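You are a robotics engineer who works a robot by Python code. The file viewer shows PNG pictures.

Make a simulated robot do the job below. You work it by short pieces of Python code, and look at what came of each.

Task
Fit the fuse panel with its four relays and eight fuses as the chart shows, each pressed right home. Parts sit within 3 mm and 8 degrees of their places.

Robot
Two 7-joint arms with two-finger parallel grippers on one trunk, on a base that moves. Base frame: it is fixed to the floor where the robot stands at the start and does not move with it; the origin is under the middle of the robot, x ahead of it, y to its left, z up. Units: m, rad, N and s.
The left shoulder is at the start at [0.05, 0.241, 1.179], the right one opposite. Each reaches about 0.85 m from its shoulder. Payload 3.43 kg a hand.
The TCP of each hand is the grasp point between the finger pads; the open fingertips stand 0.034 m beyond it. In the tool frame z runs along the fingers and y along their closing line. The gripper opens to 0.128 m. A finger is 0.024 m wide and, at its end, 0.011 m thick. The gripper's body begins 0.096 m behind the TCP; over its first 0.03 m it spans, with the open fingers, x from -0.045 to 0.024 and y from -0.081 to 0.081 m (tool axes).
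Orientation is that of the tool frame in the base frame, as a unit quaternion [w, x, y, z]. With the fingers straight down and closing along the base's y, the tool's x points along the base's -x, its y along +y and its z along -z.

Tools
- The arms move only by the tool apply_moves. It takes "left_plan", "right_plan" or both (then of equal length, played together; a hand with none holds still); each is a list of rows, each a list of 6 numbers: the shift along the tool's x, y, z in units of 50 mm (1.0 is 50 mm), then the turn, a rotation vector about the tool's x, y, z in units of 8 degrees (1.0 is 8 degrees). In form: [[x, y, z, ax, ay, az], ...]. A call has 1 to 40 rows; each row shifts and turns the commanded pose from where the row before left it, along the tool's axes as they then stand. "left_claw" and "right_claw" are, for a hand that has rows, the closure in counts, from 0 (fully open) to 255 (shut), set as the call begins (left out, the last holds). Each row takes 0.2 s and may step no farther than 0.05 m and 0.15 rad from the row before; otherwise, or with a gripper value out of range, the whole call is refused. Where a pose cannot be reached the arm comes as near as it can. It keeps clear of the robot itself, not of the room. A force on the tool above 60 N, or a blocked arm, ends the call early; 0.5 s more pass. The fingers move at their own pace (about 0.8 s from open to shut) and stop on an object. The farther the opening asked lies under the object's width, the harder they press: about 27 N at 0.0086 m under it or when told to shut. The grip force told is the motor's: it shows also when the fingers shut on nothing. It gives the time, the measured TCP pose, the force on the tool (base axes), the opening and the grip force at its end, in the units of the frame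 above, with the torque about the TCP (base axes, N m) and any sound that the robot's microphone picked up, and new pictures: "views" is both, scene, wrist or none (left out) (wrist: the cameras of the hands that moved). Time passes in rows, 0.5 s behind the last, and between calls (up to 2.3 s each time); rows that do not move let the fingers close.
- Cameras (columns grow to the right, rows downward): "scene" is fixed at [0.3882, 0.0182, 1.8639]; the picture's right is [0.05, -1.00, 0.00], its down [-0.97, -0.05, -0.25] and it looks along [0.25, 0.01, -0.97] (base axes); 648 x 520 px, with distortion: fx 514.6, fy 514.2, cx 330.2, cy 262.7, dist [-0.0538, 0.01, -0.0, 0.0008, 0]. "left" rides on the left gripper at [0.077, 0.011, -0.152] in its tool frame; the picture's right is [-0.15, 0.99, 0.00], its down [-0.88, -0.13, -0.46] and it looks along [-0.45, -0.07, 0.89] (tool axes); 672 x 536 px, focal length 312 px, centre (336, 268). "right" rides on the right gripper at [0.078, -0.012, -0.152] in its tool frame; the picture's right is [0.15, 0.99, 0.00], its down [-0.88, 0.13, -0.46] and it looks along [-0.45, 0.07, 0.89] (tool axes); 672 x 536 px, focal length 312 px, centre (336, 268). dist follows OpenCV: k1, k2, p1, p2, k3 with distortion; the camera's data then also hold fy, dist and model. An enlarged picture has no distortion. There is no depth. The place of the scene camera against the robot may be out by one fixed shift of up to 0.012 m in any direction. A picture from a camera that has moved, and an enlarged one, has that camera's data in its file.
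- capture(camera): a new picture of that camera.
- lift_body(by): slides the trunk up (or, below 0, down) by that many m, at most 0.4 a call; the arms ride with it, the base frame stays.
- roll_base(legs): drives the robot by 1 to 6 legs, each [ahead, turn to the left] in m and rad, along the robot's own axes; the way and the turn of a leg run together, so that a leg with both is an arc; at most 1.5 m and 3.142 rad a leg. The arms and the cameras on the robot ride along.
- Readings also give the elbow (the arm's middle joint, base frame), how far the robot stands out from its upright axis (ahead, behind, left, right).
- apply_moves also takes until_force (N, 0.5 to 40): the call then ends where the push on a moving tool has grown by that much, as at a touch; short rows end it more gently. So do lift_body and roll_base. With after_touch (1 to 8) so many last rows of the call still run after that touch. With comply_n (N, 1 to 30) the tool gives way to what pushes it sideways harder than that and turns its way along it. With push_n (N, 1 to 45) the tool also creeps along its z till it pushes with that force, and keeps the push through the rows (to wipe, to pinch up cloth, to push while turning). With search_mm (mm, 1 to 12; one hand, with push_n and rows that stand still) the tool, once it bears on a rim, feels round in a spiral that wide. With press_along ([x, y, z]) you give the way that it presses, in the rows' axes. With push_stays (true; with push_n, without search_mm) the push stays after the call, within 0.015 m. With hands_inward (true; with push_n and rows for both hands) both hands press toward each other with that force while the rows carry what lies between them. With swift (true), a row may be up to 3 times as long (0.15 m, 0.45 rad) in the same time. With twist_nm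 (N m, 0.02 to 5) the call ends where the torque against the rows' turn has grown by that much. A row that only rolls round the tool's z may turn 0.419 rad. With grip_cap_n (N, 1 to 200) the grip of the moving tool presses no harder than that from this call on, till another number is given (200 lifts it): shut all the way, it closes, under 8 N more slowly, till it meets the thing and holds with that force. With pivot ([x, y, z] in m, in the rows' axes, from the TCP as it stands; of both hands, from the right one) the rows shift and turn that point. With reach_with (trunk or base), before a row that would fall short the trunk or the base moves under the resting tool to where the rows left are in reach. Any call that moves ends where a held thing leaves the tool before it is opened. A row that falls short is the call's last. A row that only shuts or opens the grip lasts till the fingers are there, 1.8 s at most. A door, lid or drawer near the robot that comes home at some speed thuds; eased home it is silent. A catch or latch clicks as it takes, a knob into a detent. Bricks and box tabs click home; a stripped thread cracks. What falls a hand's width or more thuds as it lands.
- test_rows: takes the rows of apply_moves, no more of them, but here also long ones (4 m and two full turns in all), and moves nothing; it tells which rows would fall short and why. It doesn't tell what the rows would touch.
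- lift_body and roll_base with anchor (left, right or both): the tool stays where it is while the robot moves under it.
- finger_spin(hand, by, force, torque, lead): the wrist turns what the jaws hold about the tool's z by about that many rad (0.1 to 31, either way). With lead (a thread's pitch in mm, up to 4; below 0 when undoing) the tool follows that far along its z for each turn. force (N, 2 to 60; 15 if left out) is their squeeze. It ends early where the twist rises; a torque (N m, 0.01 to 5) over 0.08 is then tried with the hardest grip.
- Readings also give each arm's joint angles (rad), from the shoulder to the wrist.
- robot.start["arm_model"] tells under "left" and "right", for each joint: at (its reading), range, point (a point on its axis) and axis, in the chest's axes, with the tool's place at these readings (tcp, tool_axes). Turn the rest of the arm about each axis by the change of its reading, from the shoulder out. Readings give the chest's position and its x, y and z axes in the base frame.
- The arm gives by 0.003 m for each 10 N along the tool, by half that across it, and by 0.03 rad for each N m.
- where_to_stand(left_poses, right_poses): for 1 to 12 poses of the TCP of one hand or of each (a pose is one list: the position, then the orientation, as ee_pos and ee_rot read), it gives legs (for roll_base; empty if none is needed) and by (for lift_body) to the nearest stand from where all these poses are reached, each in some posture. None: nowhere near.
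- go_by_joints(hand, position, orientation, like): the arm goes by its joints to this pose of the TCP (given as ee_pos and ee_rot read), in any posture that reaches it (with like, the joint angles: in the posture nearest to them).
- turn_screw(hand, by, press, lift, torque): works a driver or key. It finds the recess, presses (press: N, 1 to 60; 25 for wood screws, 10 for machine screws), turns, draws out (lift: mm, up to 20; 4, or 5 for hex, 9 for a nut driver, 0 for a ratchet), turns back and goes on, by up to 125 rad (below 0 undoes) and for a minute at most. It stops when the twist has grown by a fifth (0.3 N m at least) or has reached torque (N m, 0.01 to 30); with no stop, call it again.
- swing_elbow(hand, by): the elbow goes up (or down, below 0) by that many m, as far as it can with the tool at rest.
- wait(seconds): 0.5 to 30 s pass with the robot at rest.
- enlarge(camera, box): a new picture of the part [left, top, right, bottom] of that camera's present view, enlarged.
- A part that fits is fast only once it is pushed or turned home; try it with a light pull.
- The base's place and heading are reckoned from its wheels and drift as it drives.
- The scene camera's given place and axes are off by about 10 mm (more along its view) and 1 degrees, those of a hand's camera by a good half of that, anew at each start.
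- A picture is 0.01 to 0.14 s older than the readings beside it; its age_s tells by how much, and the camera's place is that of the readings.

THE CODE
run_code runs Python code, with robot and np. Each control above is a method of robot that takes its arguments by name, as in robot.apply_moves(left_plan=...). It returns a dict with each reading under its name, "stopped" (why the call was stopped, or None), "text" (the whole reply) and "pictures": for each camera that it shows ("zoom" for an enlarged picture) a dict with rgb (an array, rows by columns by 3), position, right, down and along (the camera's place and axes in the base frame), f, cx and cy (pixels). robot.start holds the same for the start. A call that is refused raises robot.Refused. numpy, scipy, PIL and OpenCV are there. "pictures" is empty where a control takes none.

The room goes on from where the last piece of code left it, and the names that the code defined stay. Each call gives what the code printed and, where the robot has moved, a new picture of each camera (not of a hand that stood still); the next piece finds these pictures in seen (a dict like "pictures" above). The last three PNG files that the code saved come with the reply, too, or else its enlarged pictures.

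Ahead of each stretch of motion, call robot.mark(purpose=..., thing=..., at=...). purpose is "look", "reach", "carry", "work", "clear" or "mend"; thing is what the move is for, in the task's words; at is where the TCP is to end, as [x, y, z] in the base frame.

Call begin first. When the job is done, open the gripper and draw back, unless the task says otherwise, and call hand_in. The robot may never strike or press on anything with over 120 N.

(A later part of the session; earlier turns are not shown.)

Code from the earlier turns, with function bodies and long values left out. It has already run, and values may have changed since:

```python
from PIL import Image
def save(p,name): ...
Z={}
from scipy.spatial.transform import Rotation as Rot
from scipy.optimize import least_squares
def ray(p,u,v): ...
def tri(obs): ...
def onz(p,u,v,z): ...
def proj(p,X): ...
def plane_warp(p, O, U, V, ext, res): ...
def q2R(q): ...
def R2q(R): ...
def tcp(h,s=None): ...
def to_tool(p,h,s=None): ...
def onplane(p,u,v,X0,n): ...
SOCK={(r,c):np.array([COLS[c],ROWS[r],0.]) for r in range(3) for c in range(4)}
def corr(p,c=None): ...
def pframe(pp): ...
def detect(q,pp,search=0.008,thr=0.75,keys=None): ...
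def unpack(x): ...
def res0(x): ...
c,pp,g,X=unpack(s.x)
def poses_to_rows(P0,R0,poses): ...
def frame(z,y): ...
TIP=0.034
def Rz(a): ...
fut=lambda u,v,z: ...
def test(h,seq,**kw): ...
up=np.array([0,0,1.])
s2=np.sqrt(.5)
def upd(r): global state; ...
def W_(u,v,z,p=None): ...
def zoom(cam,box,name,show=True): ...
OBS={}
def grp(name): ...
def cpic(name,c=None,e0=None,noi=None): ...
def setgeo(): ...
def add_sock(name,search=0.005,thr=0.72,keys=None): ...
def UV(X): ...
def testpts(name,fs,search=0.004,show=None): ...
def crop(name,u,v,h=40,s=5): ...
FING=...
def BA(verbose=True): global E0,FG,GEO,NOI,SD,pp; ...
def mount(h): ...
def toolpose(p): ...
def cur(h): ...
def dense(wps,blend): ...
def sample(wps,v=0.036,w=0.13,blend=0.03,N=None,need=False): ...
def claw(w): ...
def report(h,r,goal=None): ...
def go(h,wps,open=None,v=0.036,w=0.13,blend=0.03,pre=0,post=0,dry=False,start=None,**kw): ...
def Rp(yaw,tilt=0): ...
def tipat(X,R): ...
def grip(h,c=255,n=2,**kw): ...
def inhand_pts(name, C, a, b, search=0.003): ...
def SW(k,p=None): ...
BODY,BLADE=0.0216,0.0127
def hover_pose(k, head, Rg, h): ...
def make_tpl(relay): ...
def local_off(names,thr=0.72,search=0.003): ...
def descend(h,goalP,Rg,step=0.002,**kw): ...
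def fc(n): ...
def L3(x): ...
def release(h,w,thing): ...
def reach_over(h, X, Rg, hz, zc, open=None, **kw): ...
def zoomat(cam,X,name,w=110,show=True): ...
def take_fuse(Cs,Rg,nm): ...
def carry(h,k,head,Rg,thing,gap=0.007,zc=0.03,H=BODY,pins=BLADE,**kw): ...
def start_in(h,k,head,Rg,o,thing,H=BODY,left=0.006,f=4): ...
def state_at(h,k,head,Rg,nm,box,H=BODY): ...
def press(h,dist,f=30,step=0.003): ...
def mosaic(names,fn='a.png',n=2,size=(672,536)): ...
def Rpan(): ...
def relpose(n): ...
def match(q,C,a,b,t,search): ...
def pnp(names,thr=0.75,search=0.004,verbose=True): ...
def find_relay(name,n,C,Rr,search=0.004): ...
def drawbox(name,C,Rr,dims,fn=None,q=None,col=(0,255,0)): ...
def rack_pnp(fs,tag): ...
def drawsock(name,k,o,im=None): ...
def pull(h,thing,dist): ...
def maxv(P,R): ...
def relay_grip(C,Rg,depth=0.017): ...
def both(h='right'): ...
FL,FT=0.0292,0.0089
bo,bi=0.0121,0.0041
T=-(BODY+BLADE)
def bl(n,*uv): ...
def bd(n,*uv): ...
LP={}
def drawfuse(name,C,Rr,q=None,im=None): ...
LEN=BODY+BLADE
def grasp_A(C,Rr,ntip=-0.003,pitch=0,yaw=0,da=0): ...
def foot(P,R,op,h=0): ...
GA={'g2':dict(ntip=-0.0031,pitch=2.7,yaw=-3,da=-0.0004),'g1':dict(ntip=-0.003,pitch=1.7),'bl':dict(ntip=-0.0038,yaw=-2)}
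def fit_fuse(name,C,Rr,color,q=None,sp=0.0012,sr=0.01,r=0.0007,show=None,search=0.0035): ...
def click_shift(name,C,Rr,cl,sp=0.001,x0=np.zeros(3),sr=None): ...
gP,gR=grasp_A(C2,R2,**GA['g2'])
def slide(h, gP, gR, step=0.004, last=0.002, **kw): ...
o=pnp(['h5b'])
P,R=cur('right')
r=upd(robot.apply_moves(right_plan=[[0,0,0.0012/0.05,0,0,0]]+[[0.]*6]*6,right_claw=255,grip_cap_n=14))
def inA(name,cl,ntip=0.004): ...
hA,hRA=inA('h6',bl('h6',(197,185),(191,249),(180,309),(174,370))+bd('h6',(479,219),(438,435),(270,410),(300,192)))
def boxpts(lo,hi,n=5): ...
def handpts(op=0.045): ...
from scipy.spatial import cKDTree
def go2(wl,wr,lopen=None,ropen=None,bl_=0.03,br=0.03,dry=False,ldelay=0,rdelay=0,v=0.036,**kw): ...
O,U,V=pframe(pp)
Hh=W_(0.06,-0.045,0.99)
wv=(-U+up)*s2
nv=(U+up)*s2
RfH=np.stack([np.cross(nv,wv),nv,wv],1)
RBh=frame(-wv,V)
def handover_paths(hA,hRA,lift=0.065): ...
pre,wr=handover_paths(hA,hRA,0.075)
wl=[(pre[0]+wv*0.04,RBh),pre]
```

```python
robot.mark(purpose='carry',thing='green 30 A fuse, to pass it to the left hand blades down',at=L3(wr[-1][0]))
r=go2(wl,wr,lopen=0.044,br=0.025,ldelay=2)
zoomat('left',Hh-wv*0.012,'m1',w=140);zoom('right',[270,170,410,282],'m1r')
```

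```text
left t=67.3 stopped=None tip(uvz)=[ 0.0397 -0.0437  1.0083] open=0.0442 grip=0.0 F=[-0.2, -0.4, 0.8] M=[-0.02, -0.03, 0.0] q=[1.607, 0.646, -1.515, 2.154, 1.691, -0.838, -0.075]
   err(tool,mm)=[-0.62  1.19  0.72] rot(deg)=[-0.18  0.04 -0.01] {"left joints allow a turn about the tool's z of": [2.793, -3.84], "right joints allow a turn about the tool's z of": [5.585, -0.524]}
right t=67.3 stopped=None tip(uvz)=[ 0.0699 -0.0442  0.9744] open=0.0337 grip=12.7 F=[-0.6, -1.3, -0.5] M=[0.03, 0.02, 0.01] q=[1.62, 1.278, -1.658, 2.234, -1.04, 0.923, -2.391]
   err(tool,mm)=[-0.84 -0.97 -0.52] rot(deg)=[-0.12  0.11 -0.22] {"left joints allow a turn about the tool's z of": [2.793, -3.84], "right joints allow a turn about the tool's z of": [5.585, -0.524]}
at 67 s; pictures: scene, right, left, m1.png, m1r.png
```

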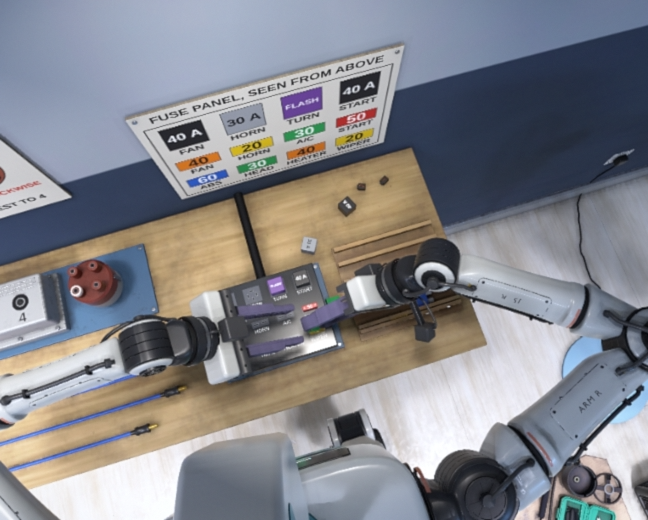

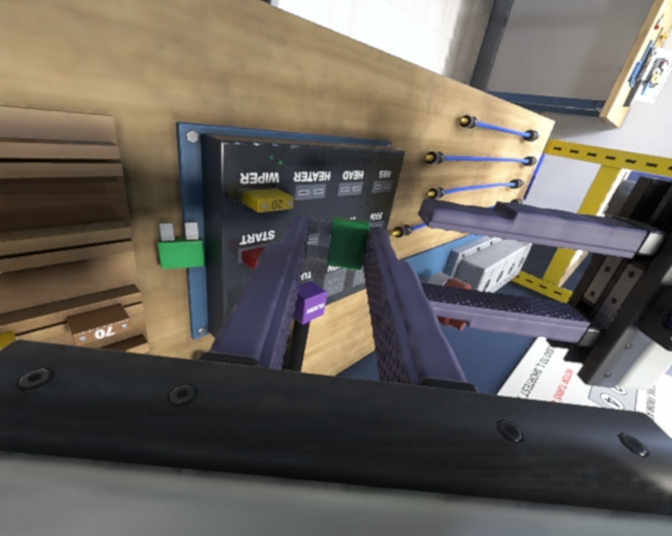

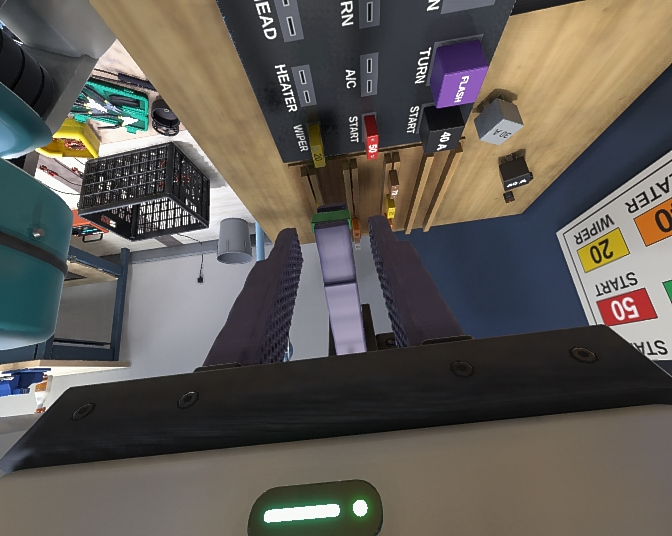

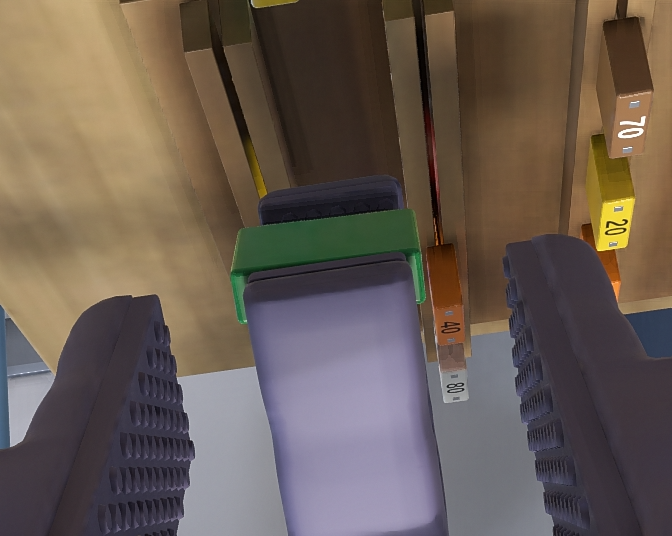

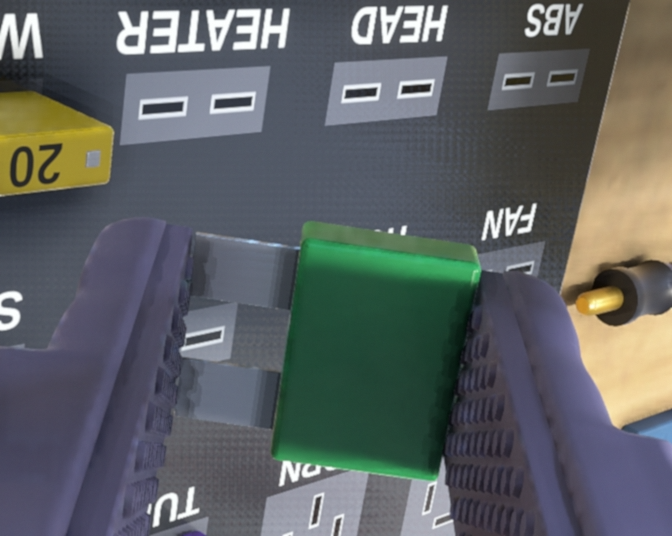

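```python
zoom('left',[250,0,430,130],'m1p',False);add_sock('m1p',0.006,thr=0.7);add_sock('m1r',0.004)
zoom('left',[330,160,430,250],'m1k',False);testpts('m1k',['y2'],0.006)
for n in('p2b','s1'): add_sock(n,0.003)
FING['m1']=[(1,-1,158,294),(1,1,504,244)]
BA()
Pl,Rl=cur('left');Pr,Rr_=cur('right')
Cf,Rf=Pr+Rr_@hA,Rr_@hRA
print('by right hand, in left tool',(Rl.T@(Cf-Pl)*1e3).round(2))
e=0.0002
cl=[('m1',(FL/2-e,-FT/2+e,-e),(231,272)),('m1',(-FL/2+e,-FT/2+e,-e),(421,252)),('m1',(FL/2-e,-FT/2+e,-BODY+e),(238,230)),('m1',(-FL/2+e,-FT/2+e,-BODY+e),(414,210)),('m1',(FL/2-e,FT/2-e,-e),(241,324)),('m1',(-FL/2+e,FT/2-e,-e),(425,303))]
Cf,Rf=click_shift('m1',Cf,Rf,cl,sp=0.0012,sr=0.015)
print('seen, in left tool',(Rl.T@(Cf-Pl)*1e3).round(2),(Rl.T@Rf).round(3).tolist())
Image.fromarray(drawfuse('m1',Cf,Rf,q=corr(Z['m1']))).save('a.png')
```

```text
m1p [((1, 2), 0.88, np.float64(-0.7), np.float64(-1.0)), ((2, 2), 0.92, np.float64(-0.8), np.float64(-0.8))]
m1r [((2, 0), 0.76, np.float64(-0.5), np.float64(0.6)), ((2, 1), 0.91, np.float64(-0.4), np.float64(0.6)), ((2, 2), 0.92, np.float64(-0.4), np.float64(0.7))]
m1k [('y2', 0.95, array([-1.02, -0.62]), np.float64(20.9), np.float64(0.1))]
p2b [((0, 1), 0.9, np.float64(1.0), np.float64(0.5)), ((1, 1), 0.84, np.float64(1.1), np.float64(0.5)), ((1, 2), 0.87, np.float64(1.1), np.float64(0.5)), ((2, 1), 0.91, np.float64(1.1), np.float64(0.5)), ((2, 2), 0.87, np.float64(1.1), np.float64(0.6))]
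s1 [((0, 1), 0.9, np.float64(-0.0), np.float64(0.8)), ((1, 1), 0.85, np.float64(-0.0), np.float64(0.7)), ((1, 2), 0.86, np.float64(-0.1), np.float64(0.7)), ((2, 2), 0.87, np.float64(-0.1), np.float64(0.8))]
cost 620.4 n 495 pp [0.5373 0.1274 0.8961 0.3523] 20.19 sd [0.0003 0.0004 0.0006 0.0011] geo [49.9925 54.0155 -4.0227] E0 [ 0.0005  0.0017  0.0008 -0.0045]
right [ 0.0004  0.0022  0.013   0.0045 -0.005  -0.0054] [0.0002 0.0005 0.0006 0.0008 0.001  0.001 ]
left [-0.0007  0.0029  0.0014  0.0009  0.0081  0.0038] [0.0003 0.0005 0.0007 0.0012 0.0012 0.0011]
FG [-0.0003  0.0118  0.0342  0.0008 -0.0004  0.0119  0.0342  0.0008]
{'z6': 0.19, 'z5': 0.08, 'z7': 0.07, 'z10': 0.07, 'z2': 0.16, 'z4': 0.23, 'z1': 0.28, 'z9': 2.75, 'r1p': 0.09, 'l1p': 0.08, 'r1g': 0.31, 'r1r': 0.07, 'l1r': 0.11, 'r2a': 0.24, 'r2b': 0.07, 'r2c': 0.72, 'r3a': 0.29, 'r3b': 0.06, 'r5b': 0.04, 'r6b': 0.07, 'r7b': 0.04, 'r8b': 0.07, 'h1b': 0.05, 'h1': 0.05, 's3': 15.3, 'p1b': 0.11, 'm1p': 0.25, 'm1r': 0.07, 'm1k': 0.1, 'p2b': 0.1, 's1': 0.13, 'Ff3': 0.57, 'Ff4': 1.76, 'Ff5': 3.0, 'Ff6': 1.01, 'Fr2a': 1.22, 'Fm1': 0.65}
noise max {'left0': 0.85, 'left1': 1.27, 'left2': 1.1, 'right3': 0.73, 'right4': 1.0, 'right5': 1.0, 'right6': 1.44, 'right7': 0.51, 'right8': 0.56, 'right9': 1.14, 'right10': 0.86, 'right11': 1.59, 'right12': 0.47, 'right13': 2.06, 'right14': 1.24, 'right15': 32.58, 'right16': 0.62}
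by right hand, in left tool [-1.97 -0.66 62.18]
m1 shift uvz [ 0.51 -1.67 -1.17] rot(a,n,w) [ 1.11 -0.38 -0.52] res [ 0.   0.7 -0.1 -0.9  0.9 -0.9  0.2 -1.1 -1.6  1.1  1.1  1.1]
seen, in left tool [-1.18 -2.21 63.37] [[0.032, -0.999, -0.01], [-0.999, -0.032, -0.001], [0.0, 0.011, -1.0]]
at 67 s; pictures: a.png
```

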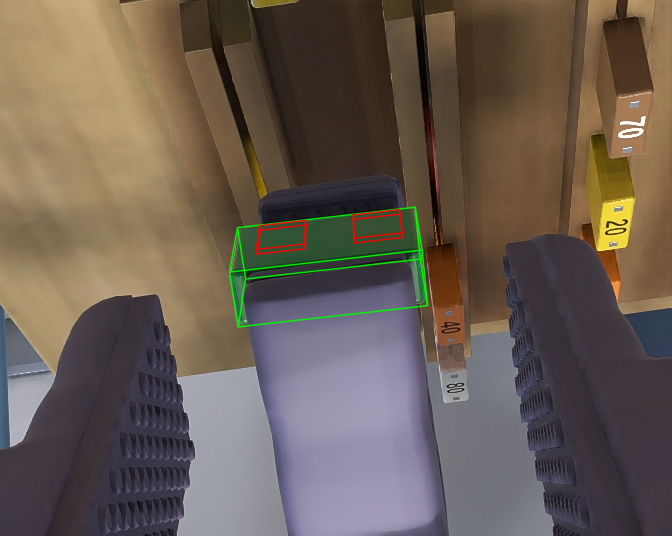

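```python
OBS.pop('s3')
for n in list(OBS):
    if n in('p2b','s1','p1b','h1','h1b','m1p','m1r','m1k'): Z['_'+n]=Z[n];OBS['_'+n]=OBS.pop(n)
Z['_m1']=Z['m1'];FING['_m1']=FING.pop('m1')
BA(False)
Cf,Rf=click_shift('m1',Pr+Rr_@hA,Rr_@hRA,cl,sp=0.0012,sr=0.015)
print('seen, in left tool',(Rl.T@(Cf-Pl)*1e3).round(2))
def B_goal(Cf,Rf):
    RB=frame(-Rf[:,2],-Rf[:,0]);return tipat(Cf-Rf[:,2]*0.0145-Rf[:,1]*0.002,RB)
gP,gR=B_goal(Cf,Rf)
robot.mark(purpose='reach',thing='green 30 A fuse in the right hand',at=L3(gP))
r=slide('left',gP,gR,step=0.005,last=0.004,until_force=3)
zoom('left',[275,185,395,281],'m2');zoom('right',[280,170,440,298],'m2r')
```

```text
cost 34.3 n 483 pp [0.5375 0.1268 0.8966 0.3521] 20.18 sd [0.0003 0.0003 0.0006 0.0011] geo [49.9255 53.8996 -4.0594] E0 [ 0.0008  0.0014  0.0004 -0.0045]
right [ 0.0007  0.0024  0.0119  0.0038 -0.0066 -0.0054] [0.0002 0.0005 0.0006 0.0008 0.001  0.001 ]
left [-0.0007  0.0031  0.0012  0.0008  0.0078  0.0037] [0.0003 0.0005 0.0007 0.0012 0.0012 0.0011]
FG [-0.0004  0.0118  0.0338  0.0009 -0.0004  0.0119  0.0338  0.0008]
m1 shift uvz [ 0.54 -1.7  -0.99] rot(a,n,w) [ 1.1  -0.39 -0.52] res [ 0.1  0.7 -0.1 -0.9  0.9 -0.9  0.1 -1.1 -1.5  1.1  1.   1.1]
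seen, in left tool [-1.34 -2.24 63.25]
left t=69.6 stopped=None tip(uvz)=[ 0.0691 -0.0454  0.9761] open=0.0442 grip=0.1 F=[-0.1, -0.3, -0.1] M=[0.01, 0.0, 0.01] q=[1.557, 0.536, -1.571, 2.107, 1.559, -0.796, -0.026]
   err(tool,mm)=[ 1.27  0.47 -0.18] rot(deg)=[ 0.21 -0.09 -0.22] {"left joints allow a turn about the tool's z of": [2.967, -2.967]}
at 70 s; pictures: scene, left, m2.png, m2r.png
```

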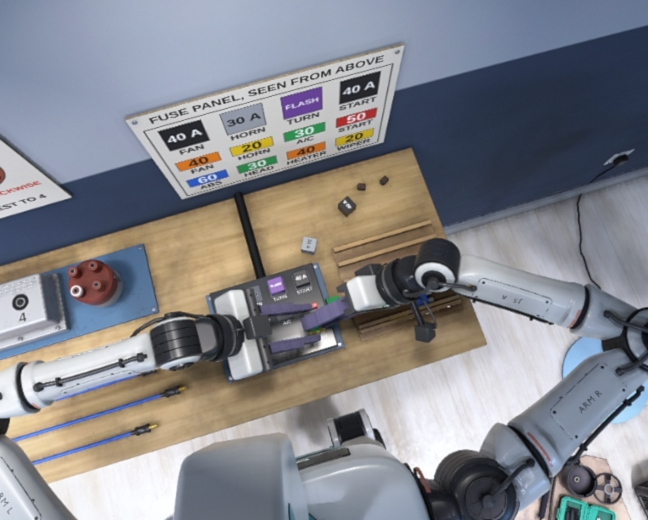

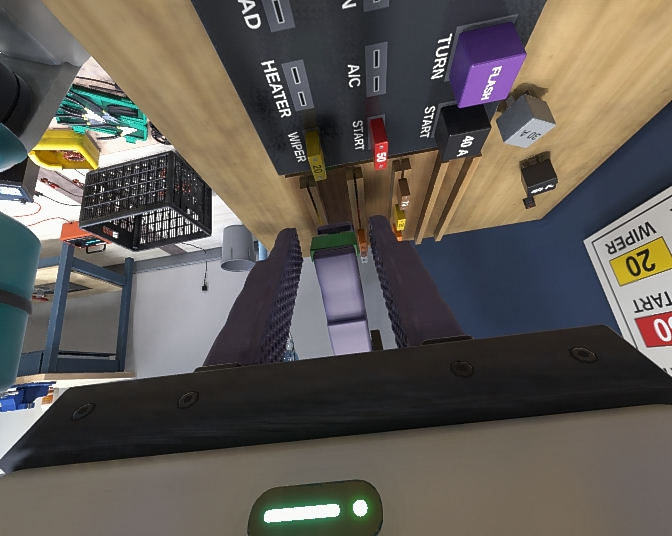

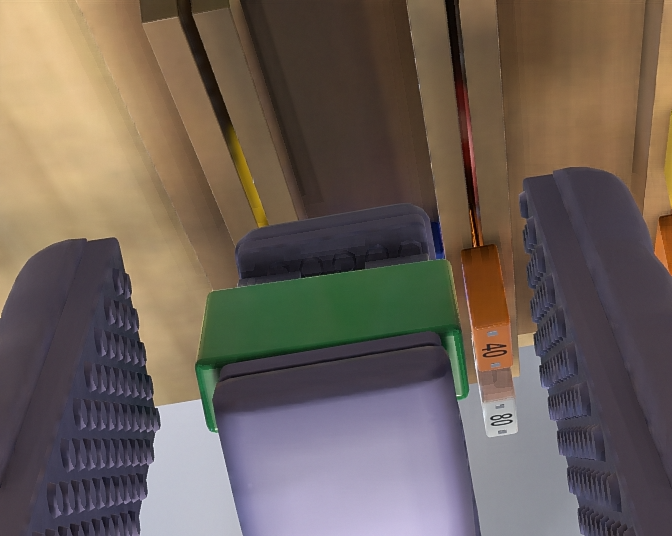

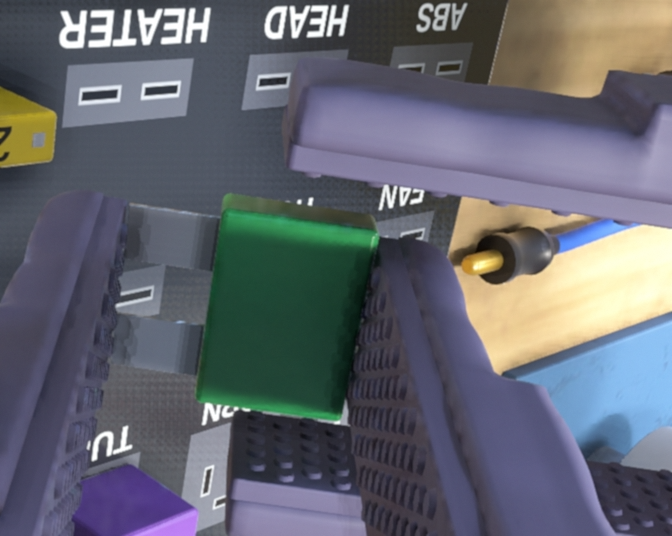

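```python
def face_clicks(nm,*uv):
    e=0.0002;ps=[(FL/2-e,-FT/2+e,-e),(-FL/2+e,-FT/2+e,-e),(FL/2-e,-FT/2+e,-BODY+e),(-FL/2+e,-FT/2+e,-BODY+e),(FL/2-e,FT/2-e,-e),(-FL/2+e,FT/2-e,-e)]
    return [(nm,p_,u) for p_,u in zip(ps,uv) if u]
Pl,Rl=cur('left')
Cf,Rf=click_shift('m2',Pl+gR.T.T@(gR.T@(Cf-gP)),Rf,face_clicks('m2',(195,364),(462,326),(208,292),(451,259),(208,432),(468,398)),sp=0.001,sr=0.01)
hB=Rl.T@(Cf-Pl);print('in left tool',hB*1e3)
assert abs(hB[1])<0.0012
r=grip('left',255,6,grip_cap_n=12)
zoom('left',[275,185,395,281],'m3');zoom('right',[280,170,440,298],'m3r')
```

```text
m2 shift uvz [ 0.64 -0.59  1.12] rot(a,n,w) [0.46 0.22 0.06] res [-0.3 -1.4 -1.1  0.8  0.1 -0.8 -1.2 -0.9  0.8  1.   1.7  0.7]
in left tool [-3.0976 -0.5608 19.1523]
left t=71.9 stopped=None tip(uvz)=[ 0.0694 -0.0458  0.9771] open=0.0286 grip=10.4 F=[-0.28, -0.11, 0.0] M=[0.01, 0.01, 0.01] q=[1.557, 0.539, -1.571, 2.11, 1.555, -0.796, -0.024] {"left joints allow a turn about the tool's z of": [2.967, -2.967]}
at 72 s; pictures: scene, left, m3.png, m3r.png
```

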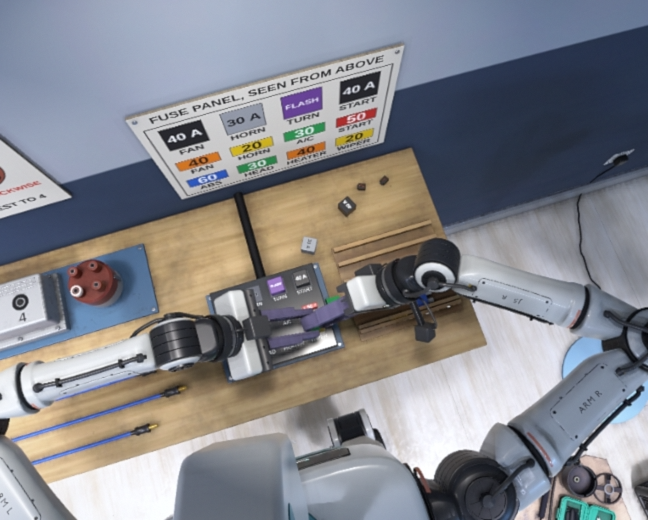

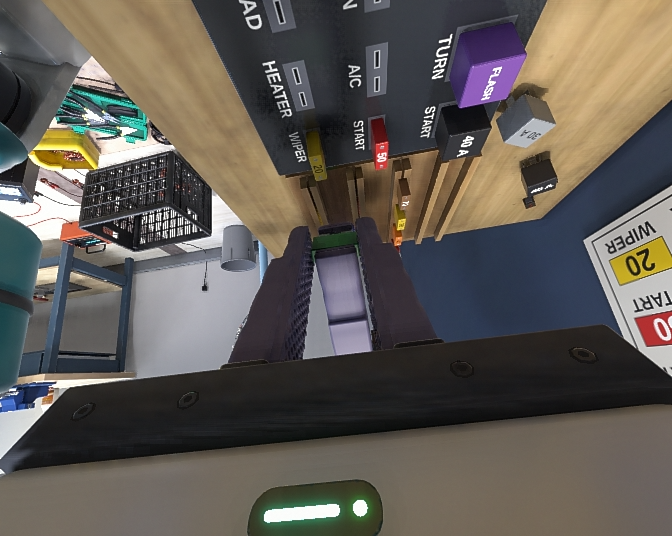

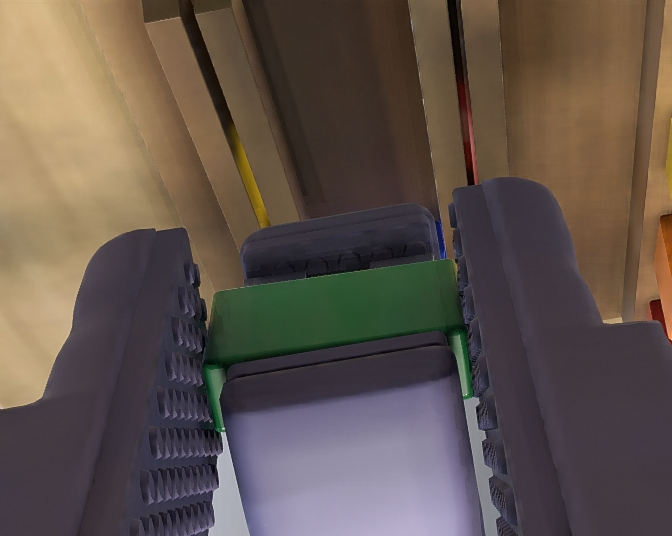

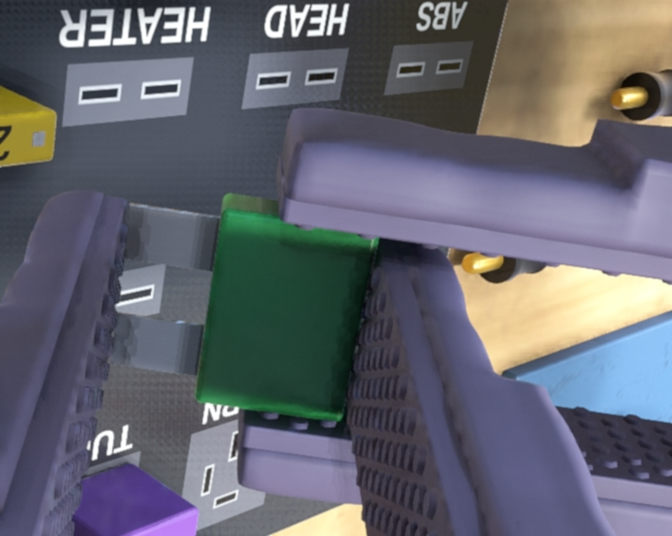

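```python
release('right',0.0405,'green 30 A fuse, now in the left hand')
Pr,Rr_=cur('right');Pl,Rl=cur('left')
rows=poses_to_rows(Pr,Rr_,[(Pr-Rr_[:,2]*s_,Rr_) for s_ in(0.006,0.016,0.03,0.044,0.052,0.055)])
r=upd(robot.apply_moves(right_plan=rows));report('right',r)
r=grip('left',255,1,grip_cap_n=200)
zoom('left',[280,195,390,283],'m4')
```

```text
right t=73.1 stopped=None tip(uvz)=[ 0.07   -0.0445  0.9744] open=0.0429 grip=0.0 F=[0.23, 0.17, 0.1] M=[0.03, 0.0, -0.01] q=[1.62, 1.279, -1.656, 2.234, -1.042, 0.922, -2.388] {"right joints allow a turn about the tool's z of": [5.585, -0.524]}
right t=74.6 stopped=None tip(uvz)=[ 0.1085 -0.0456  1.0129] open=0.0406 grip=0.1 F=[0.0, 0.0, 0.1] M=[0.0, 0.0, 0.0] q=[1.674, 1.379, -1.573, 2.19, -0.911, 1.089, -2.464] {"right joints allow a turn about the tool's z of": [5.585, -0.524]}
left t=75.3 stopped=None tip(uvz)=[ 0.0694 -0.0456  0.9771] open=0.0281 grip=26.0 F=[-0.04, -0.13, 0.07] M=[-0.04, -0.03, -0.02] q=[1.557, 0.539, -1.571, 2.11, 1.555, -0.796, -0.024] {"left joints allow a turn about the tool's z of": [2.967, -2.967]}
at 75 s; pictures: scene, right, m4.png
```

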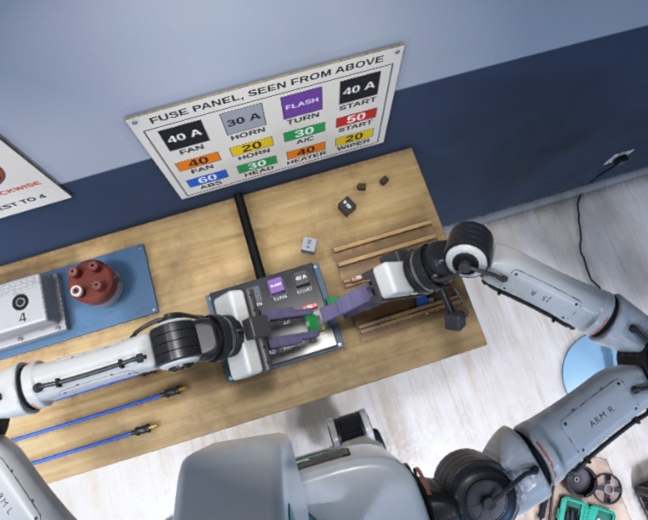

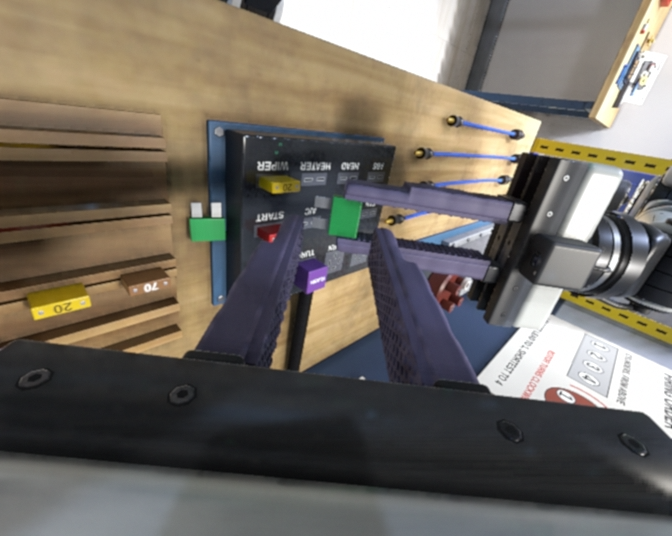

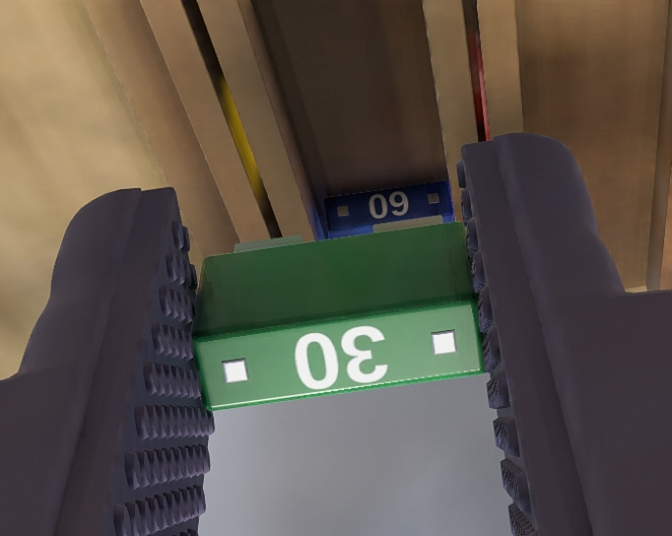

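```python
def inB(name,C0,R0,tips):
    q=corr(Z[name]);a,n,w=R0.T
    # test points by local centroid
    f=q['rgb'].astype(np.float32);sat=(f.max(2)-f.min(2))/(f.max(2)+1)
    Cn=inhand_pts(name,C0,a,n,search=0.004);ob=[]
    yy,xx=np.mgrid[:sat.shape[0],:sat.shape[1]]+0.5
    for s_ in(1,-1):
        cu,cv=proj(q,Cn+s_*0.0105*a)[0]
        for it in range(4):
            m=(abs(xx-cu)<20)&(abs(yy-cv)<20);hi,lo=np.percentile(sat[m],85),np.percentile(sat[m],8)
            ww=m*np.clip(((hi-sat)/(hi-lo)-0.4)/0.3,0,1);cu,cv=(ww*xx).sum()/ww.sum(),(ww*yy).sum()/ww.sum()
        ob.append(((s_*0.0105,0,0),(cu,cv),0.3))
    ob+=[((x_,-0.0004,T),uv,1.5) for x_,uv in zip((bo,bi,-bi,-bo),tips) if uv]
    pose=lambda x:(C0+x[:3],Rot.from_rotvec(x[3:]).as_matrix()@R0)
    def fn(x):
        C_,R_=pose(x);return np.r_[np.concatenate([(proj(q,C_+R_@np.array(p_))[0]-uv)/sg for p_,uv,sg in ob]),x[:3]/0.0012,x[3:]/0.02]
    s=least_squares(fn,np.zeros(6),x_scale=0.001);C_,R_=pose(s.x);P,R=toolpose(Z[name])
    print('res',s.fun[:-6].round(1),'head',(R.T@(C_-P)*1e3).round(2),'tips',(R.T@(C_+R_@[0,0,T]-P)*1e3).round(2),(R.T@R_).round(3).tolist())
    return R.T@(C_-P),R.T@R_
Pl,Rl=cur('left');RfB=np.array([[0,-1,0],[-1,0,0],[0,0,-1.]]).T
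hB,hRB=inB('m4',Pl+Rl@hB*[1,1,1],Rl@RfB,[(234,245),(303,236),(374,224),(441,215)])
Image.fromarray(drawfuse('m4',Pl+Rl@hB,Rl@hRB,q=corr(Z['m4']))).save('a.png')
zoom('right',[295,165,405,253],'m4r',False)
Image.fromarray(drawfuse('m4r',Pl+Rl@hB,Rl@hRB,q=corr(Z['m4r']))).save('b.png')
k=(2,1);Rg=Rpan()@hRB.T;print((Rpan().T@Rg).round(3))
hv=hover_pose(k,hB,Rg,LEN+0.006)
w=[(hv[0]+[0,0,0.03],Rg),hv]
go('left',w,dry=True)
robot.mark(purpose='carry',thing='green 30 A fuse to HEAD',at=L3(hover_pose(k,hB,Rg,BODY)[0]))
r=go('left',w,blend=0.012)
zoom('left',[280,170,390,283],'p5',False);zoom('left',[160,130,500,400],'p5b',False);zoom('left',[190,170,330,330],'p5c',False);zoom('left',[380,150,520,320],'p5d',False)
o=pnp(['p5b','p5c','p5d']);P,R=cur('left');print('tips',UV(P+R@(hB+hRB@[0,0,T])-o),SOCK[k])
Image.fromarray(drawsock('p5',k,o,drawfuse('p5',P+R@hB,R@hRB,q=corr(Z['p5'])))).save('c.png')
```

```text
m4 score 0.94 shift [-0.65  0.31] len 20.89 ang -0.14
res [-0.2  0.1  0.2 -0.1  0.3 -0.3 -0.2 -0.7 -0.7  0.7  0.6  0.3] head [-3.76  0.04 19.95] tips [-3.66  0.17 54.25] [[0.001, -1.0, -0.003], [-1.0, -0.001, -0.004], [0.004, 0.003, -1.0]]
[[ 0.001 -1.     0.004]
 [-1.    -0.001  0.003]
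 [-0.003 -0.004 -1.   ]]
16 every row is in reach
left t=79.1 stopped=None tip(uvz)=[-0.0252 -0.0537  0.9221] open=0.0281 grip=26.3 F=[-0.8, 1.0, -0.2] M=[-0.01, 0.03, -0.01] q=[1.77, 0.213, -1.7, 1.927, 1.716, -1.419, 1.691]
   err(tool,mm)=[0.18 0.43 0.67] rot(deg)=[ 0.1  -0.3   0.25] {"left joints allow a turn about the tool's z of": [4.712, -1.92]}
panel shift uvz mm [ 0.63 -0.88 -0.76] rot deg [-0.03  0.03 -0.01] n 6 12 rms 0.08
tips [-0.0259 -0.049   0.9027] [-0.025 -0.05   0.   ]
at 79 s; pictures: scene, left, a.png, b.png, c.png
```

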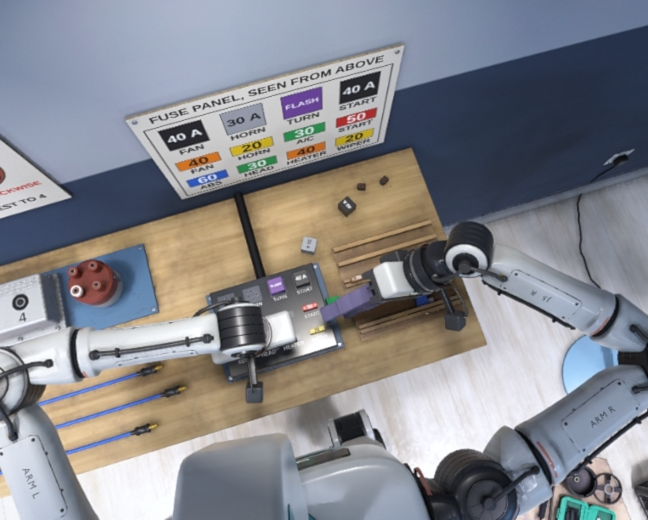

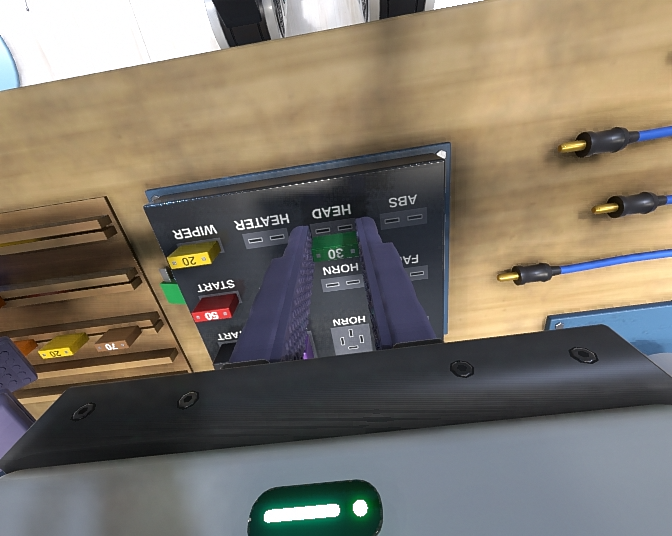

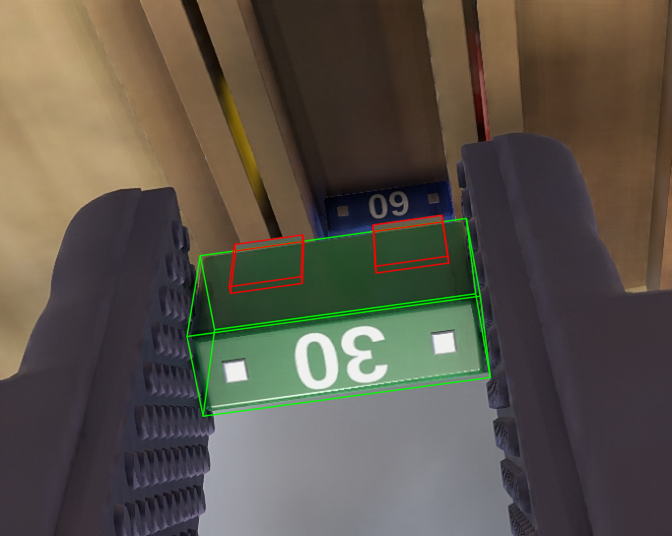

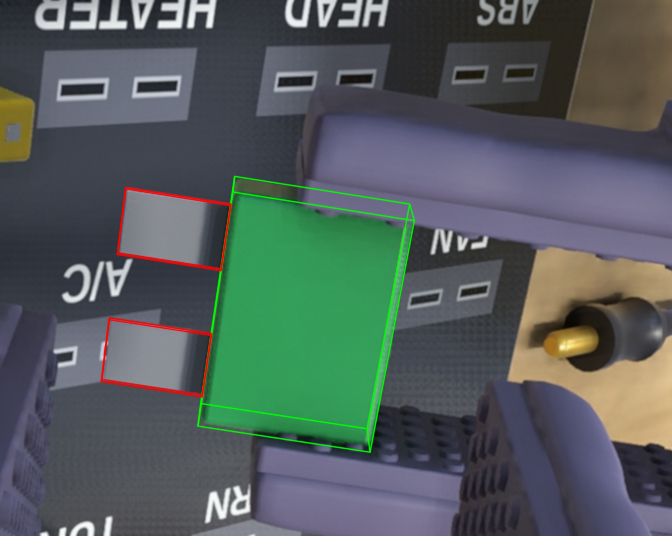

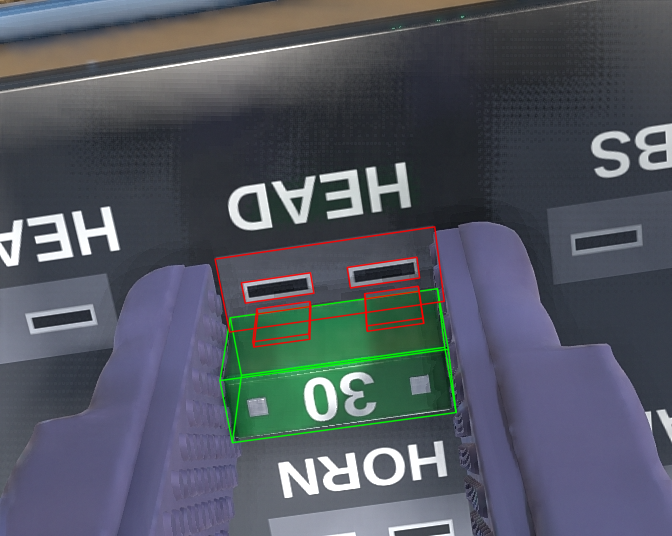

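```python
BOXL=[160,130,500,400]
r=start_in('left',k,hB,Rg,o,'press the 30 A fuse home in HEAD',left=0.007)
X=state_at('left',k,hB,Rg,'s1',BOXL)
if X[2]<0.0095:
    X0=X[2];r=press('left',X0+0.009)
    X=state_at('left',k,hB,Rg,'s2',BOXL)
zoom('left',[280,195,390,283],'p6')
```

```text
left t=80.4 stopped=None tip(uvz)=[-0.0231 -0.0549  0.9135] open=0.0281 grip=25.7 F=[-0.8, 1.2, 3.2] M=[0.04, 0.06, -0.01] q=[1.751, 0.204, -1.716, 1.916, 1.702, -1.41, 1.698] {"left joints allow a turn about the tool's z of": [4.712, -1.92]}
panel shift uvz mm [ 1.56 -1.37  0.28] rot deg [ 0.03 -0.03 -0.06] n 2 7 rms 0.07
head minus home (u,v,z) mm [0.26 0.19 9.1 ]
left t=82.1 stopped=None tip(uvz)=[-0.0224 -0.0553  0.9021] open=0.0281 grip=25.8 F=[-3.1, 3.8, 27.6] M=[0.15, 0.09, -0.05] q=[1.731, 0.201, -1.731, 1.918, 1.672, -1.396, 1.703] {"left joints allow a turn about the tool's z of": [4.712, -1.222], 'heard': 'snap'}
panel shift uvz mm [ 2.28 -1.81 -1.56] rot deg [-0.04  0.06  0.01] n 2 7 rms 0.09
head minus home (u,v,z) mm [ 0.2   0.16 -0.4 ]
at 82 s; pictures: scene, left, p6.png
```

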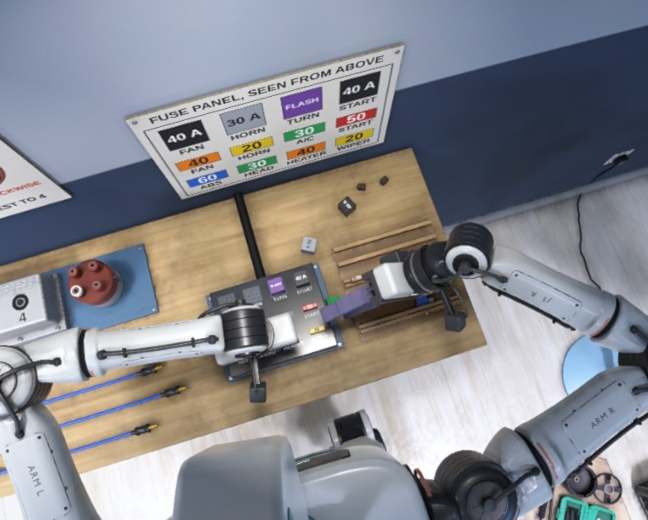

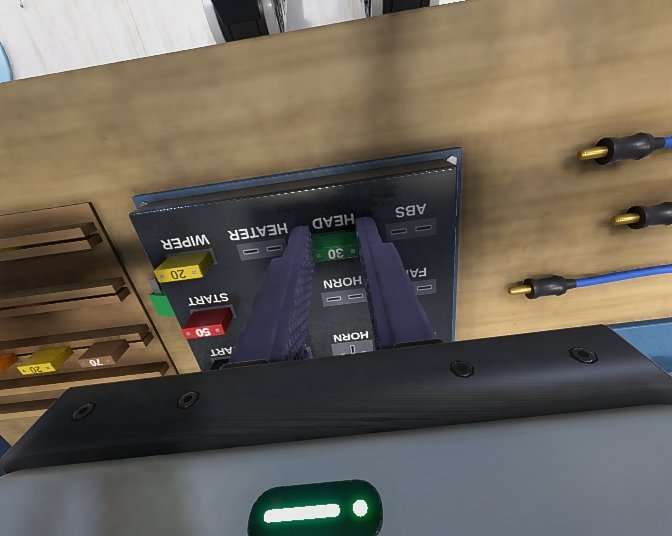

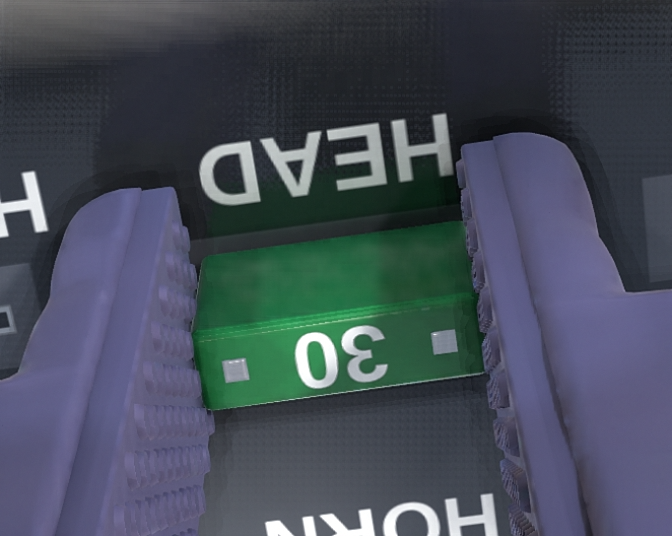

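```python
r=pull('left','30 A fuse in HEAD',0.012)
X=state_at('left',k,hB,Rg,'s3',BOXL)
gP,gR=grasp_A(*LP['g1'],**GA['g1']);T0=gP+gR[:,2]*TIP
for f_ in foot(gP,gR,0.0425): print('   ',[UV(x).round(4).tolist() for x in f_])
Pl,Rl=cur('left')
waitB=tipat(Hh+wv*0.10-nv*0.002,RBh)
wl=[(Pl+[0,0,0.04],Rl),waitB]
wr=[tipat(T0-gR[:,2]*0.085,gR),tipat(T0-gR[:,2]*0.024,gR)]
go2(wl,wr,dry=True,bl_=0.015,br=0.025)
```

```text
left t=83.4 stopped=None tip(uvz)=[-0.0234 -0.0543  0.9032] open=0.0281 grip=26.2 F=[-1.51, 2.55, -0.18] M=[0.01, 0.06, -0.05] q=[1.731, 0.201, -1.728, 1.915, 1.681, -1.401, 1.698] {"left joints allow a turn about the tool's z of": [4.712, -1.92]}
panel shift uvz mm [ 1.26 -0.87 -0.5 ] rot deg [-0.05  0.03 -0.04] n 2 7 rms 0.1
head minus home (u,v,z) mm [ 0.23  0.38 -0.38]
    [[0.1103, 0.0127, 0.8695], [0.1101, 0.0237, 0.8698], [0.1331, 0.0243, 0.863], [0.1333, 0.0133, 0.8626]]
    [[0.1109, -0.0298, 0.8682], [0.1111, -0.0407, 0.8679], [0.1341, -0.0402, 0.861], [0.1339, -0.0292, 0.8613]]
17 gap mm [ 29.  52.  65.  77.  83.  87.  92.  99. 100. 111. 124. 135. 133. 124. 102.  88.  81.] every row is in reach
at 83 s; pictures: scene, 382_zoom.png
```

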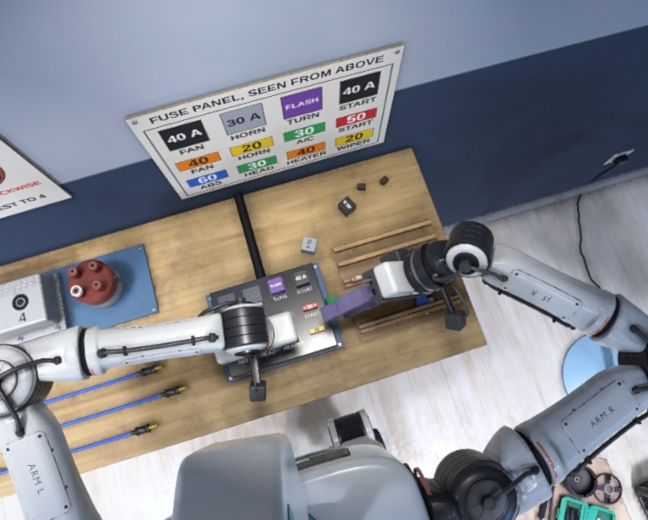

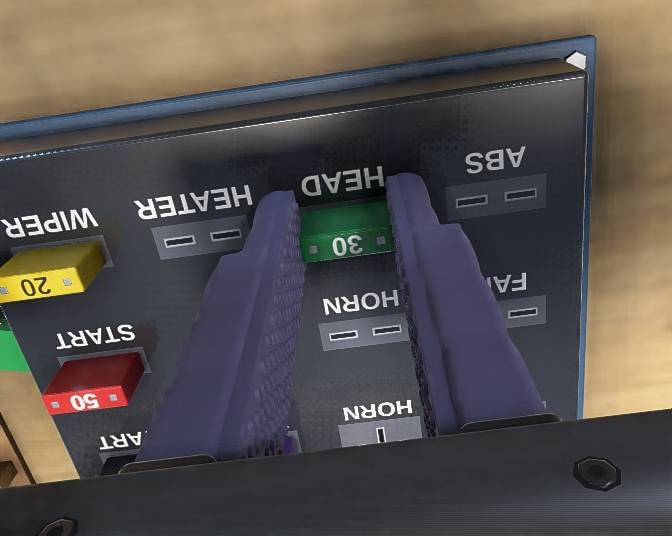

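```python
r=pull('left','30 A fuse in HEAD',0.0014)
X=state_at('left',k,hB,Rg,'s3',BOXL)
assert X[2]<0.0006 and r['left_mean force'][2]<-1.5
release('left',0.044,'30 A fuse in HEAD')
robot.mark(purpose='reach',thing='second green 30 A fuse, lying by the panel',at=L3(gP))
r=go2(wl,wr,ropen=0.0425,bl_=0.015,br=0.025)
zoom('right',[270,165,410,277],'h7',False);zoom('right',[150,20,520,220],'h7b',False);o=pnp(['h7b'])
Image.fromarray(drawfuse('h7',LP['g1'][0]+o,LP['g1'][1],q=corr(Z['h7']))).save('a.png');save(Z['h7'],'b.png')
```

```text
left t=84.3 stopped=None tip(uvz)=[-0.0234 -0.0543  0.9032] open=0.0281 grip=25.7 F=[-0.34, 1.88, -2.15] M=[0.04, 0.03, -0.05] q=[1.731, 0.201, -1.726, 1.916, 1.679, -1.401, 1.702] {"left joints allow a turn about the tool's z of": [4.712, -1.92]}
panel shift uvz mm [ 1.23 -0.89 -0.57] rot deg [-0.05  0.03 -0.04] n 2 7 rms 0.09
head minus home (u,v,z) mm [ 0.25  0.34 -0.33]
left t=85.3 stopped=None tip(uvz)=[-0.0232 -0.0535  0.9063] open=0.0439 grip=0.1 F=[-0.3, 0.25, -5.17] M=[0.03, 0.0, -0.05] q=[1.737, 0.199, -1.721, 1.913, 1.686, -1.407, 1.698] {"left joints allow a turn about the tool's z of": [4.712, -1.92]}
left t=88.9 stopped=None tip(uvz)=[-0.0118 -0.0463  1.0595] open=0.0439 grip=0.0 F=[0.3, 0.0, -0.4] M=[-0.02, 0.02, -0.04] q=[1.562, 0.806, -1.29, 2.197, 1.864, -1.021, -0.185]
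   err(tool,mm)=[-0.38 -1.22  0.1 ] rot(deg)=[ 0.08 -0.06  0.21] {"left joints allow a turn about the tool's z of": [2.793, -3.84], "right joints allow a turn about the tool's z of": [3.491, -2.443]}
right t=88.9 stopped=None tip(uvz)=[ 0.13   -0.0074  0.8901] open=0.0427 grip=0.1 F=[-0.9, -0.4, -0.2] M=[0.0, 0.03, 0.02] q=[1.681, 1.044, -1.803, 2.143, -1.48, 1.157, -0.529]
   err(tool,mm)=[-0.45  1.43 -1.84] rot(deg)=[-0.09 -0.03  0.22] {"left joints allow a turn about the tool's z of": [2.793, -3.84], "right joints allow a turn about the tool's z of": [3.491, -2.443]}
panel shift uvz mm [0.94 1.67 0.62] rot deg [0.01 0.02 0.03] n 1 5 rms 0.31
at 89 s; pictures: scene, right, left, a.png, b.png
```

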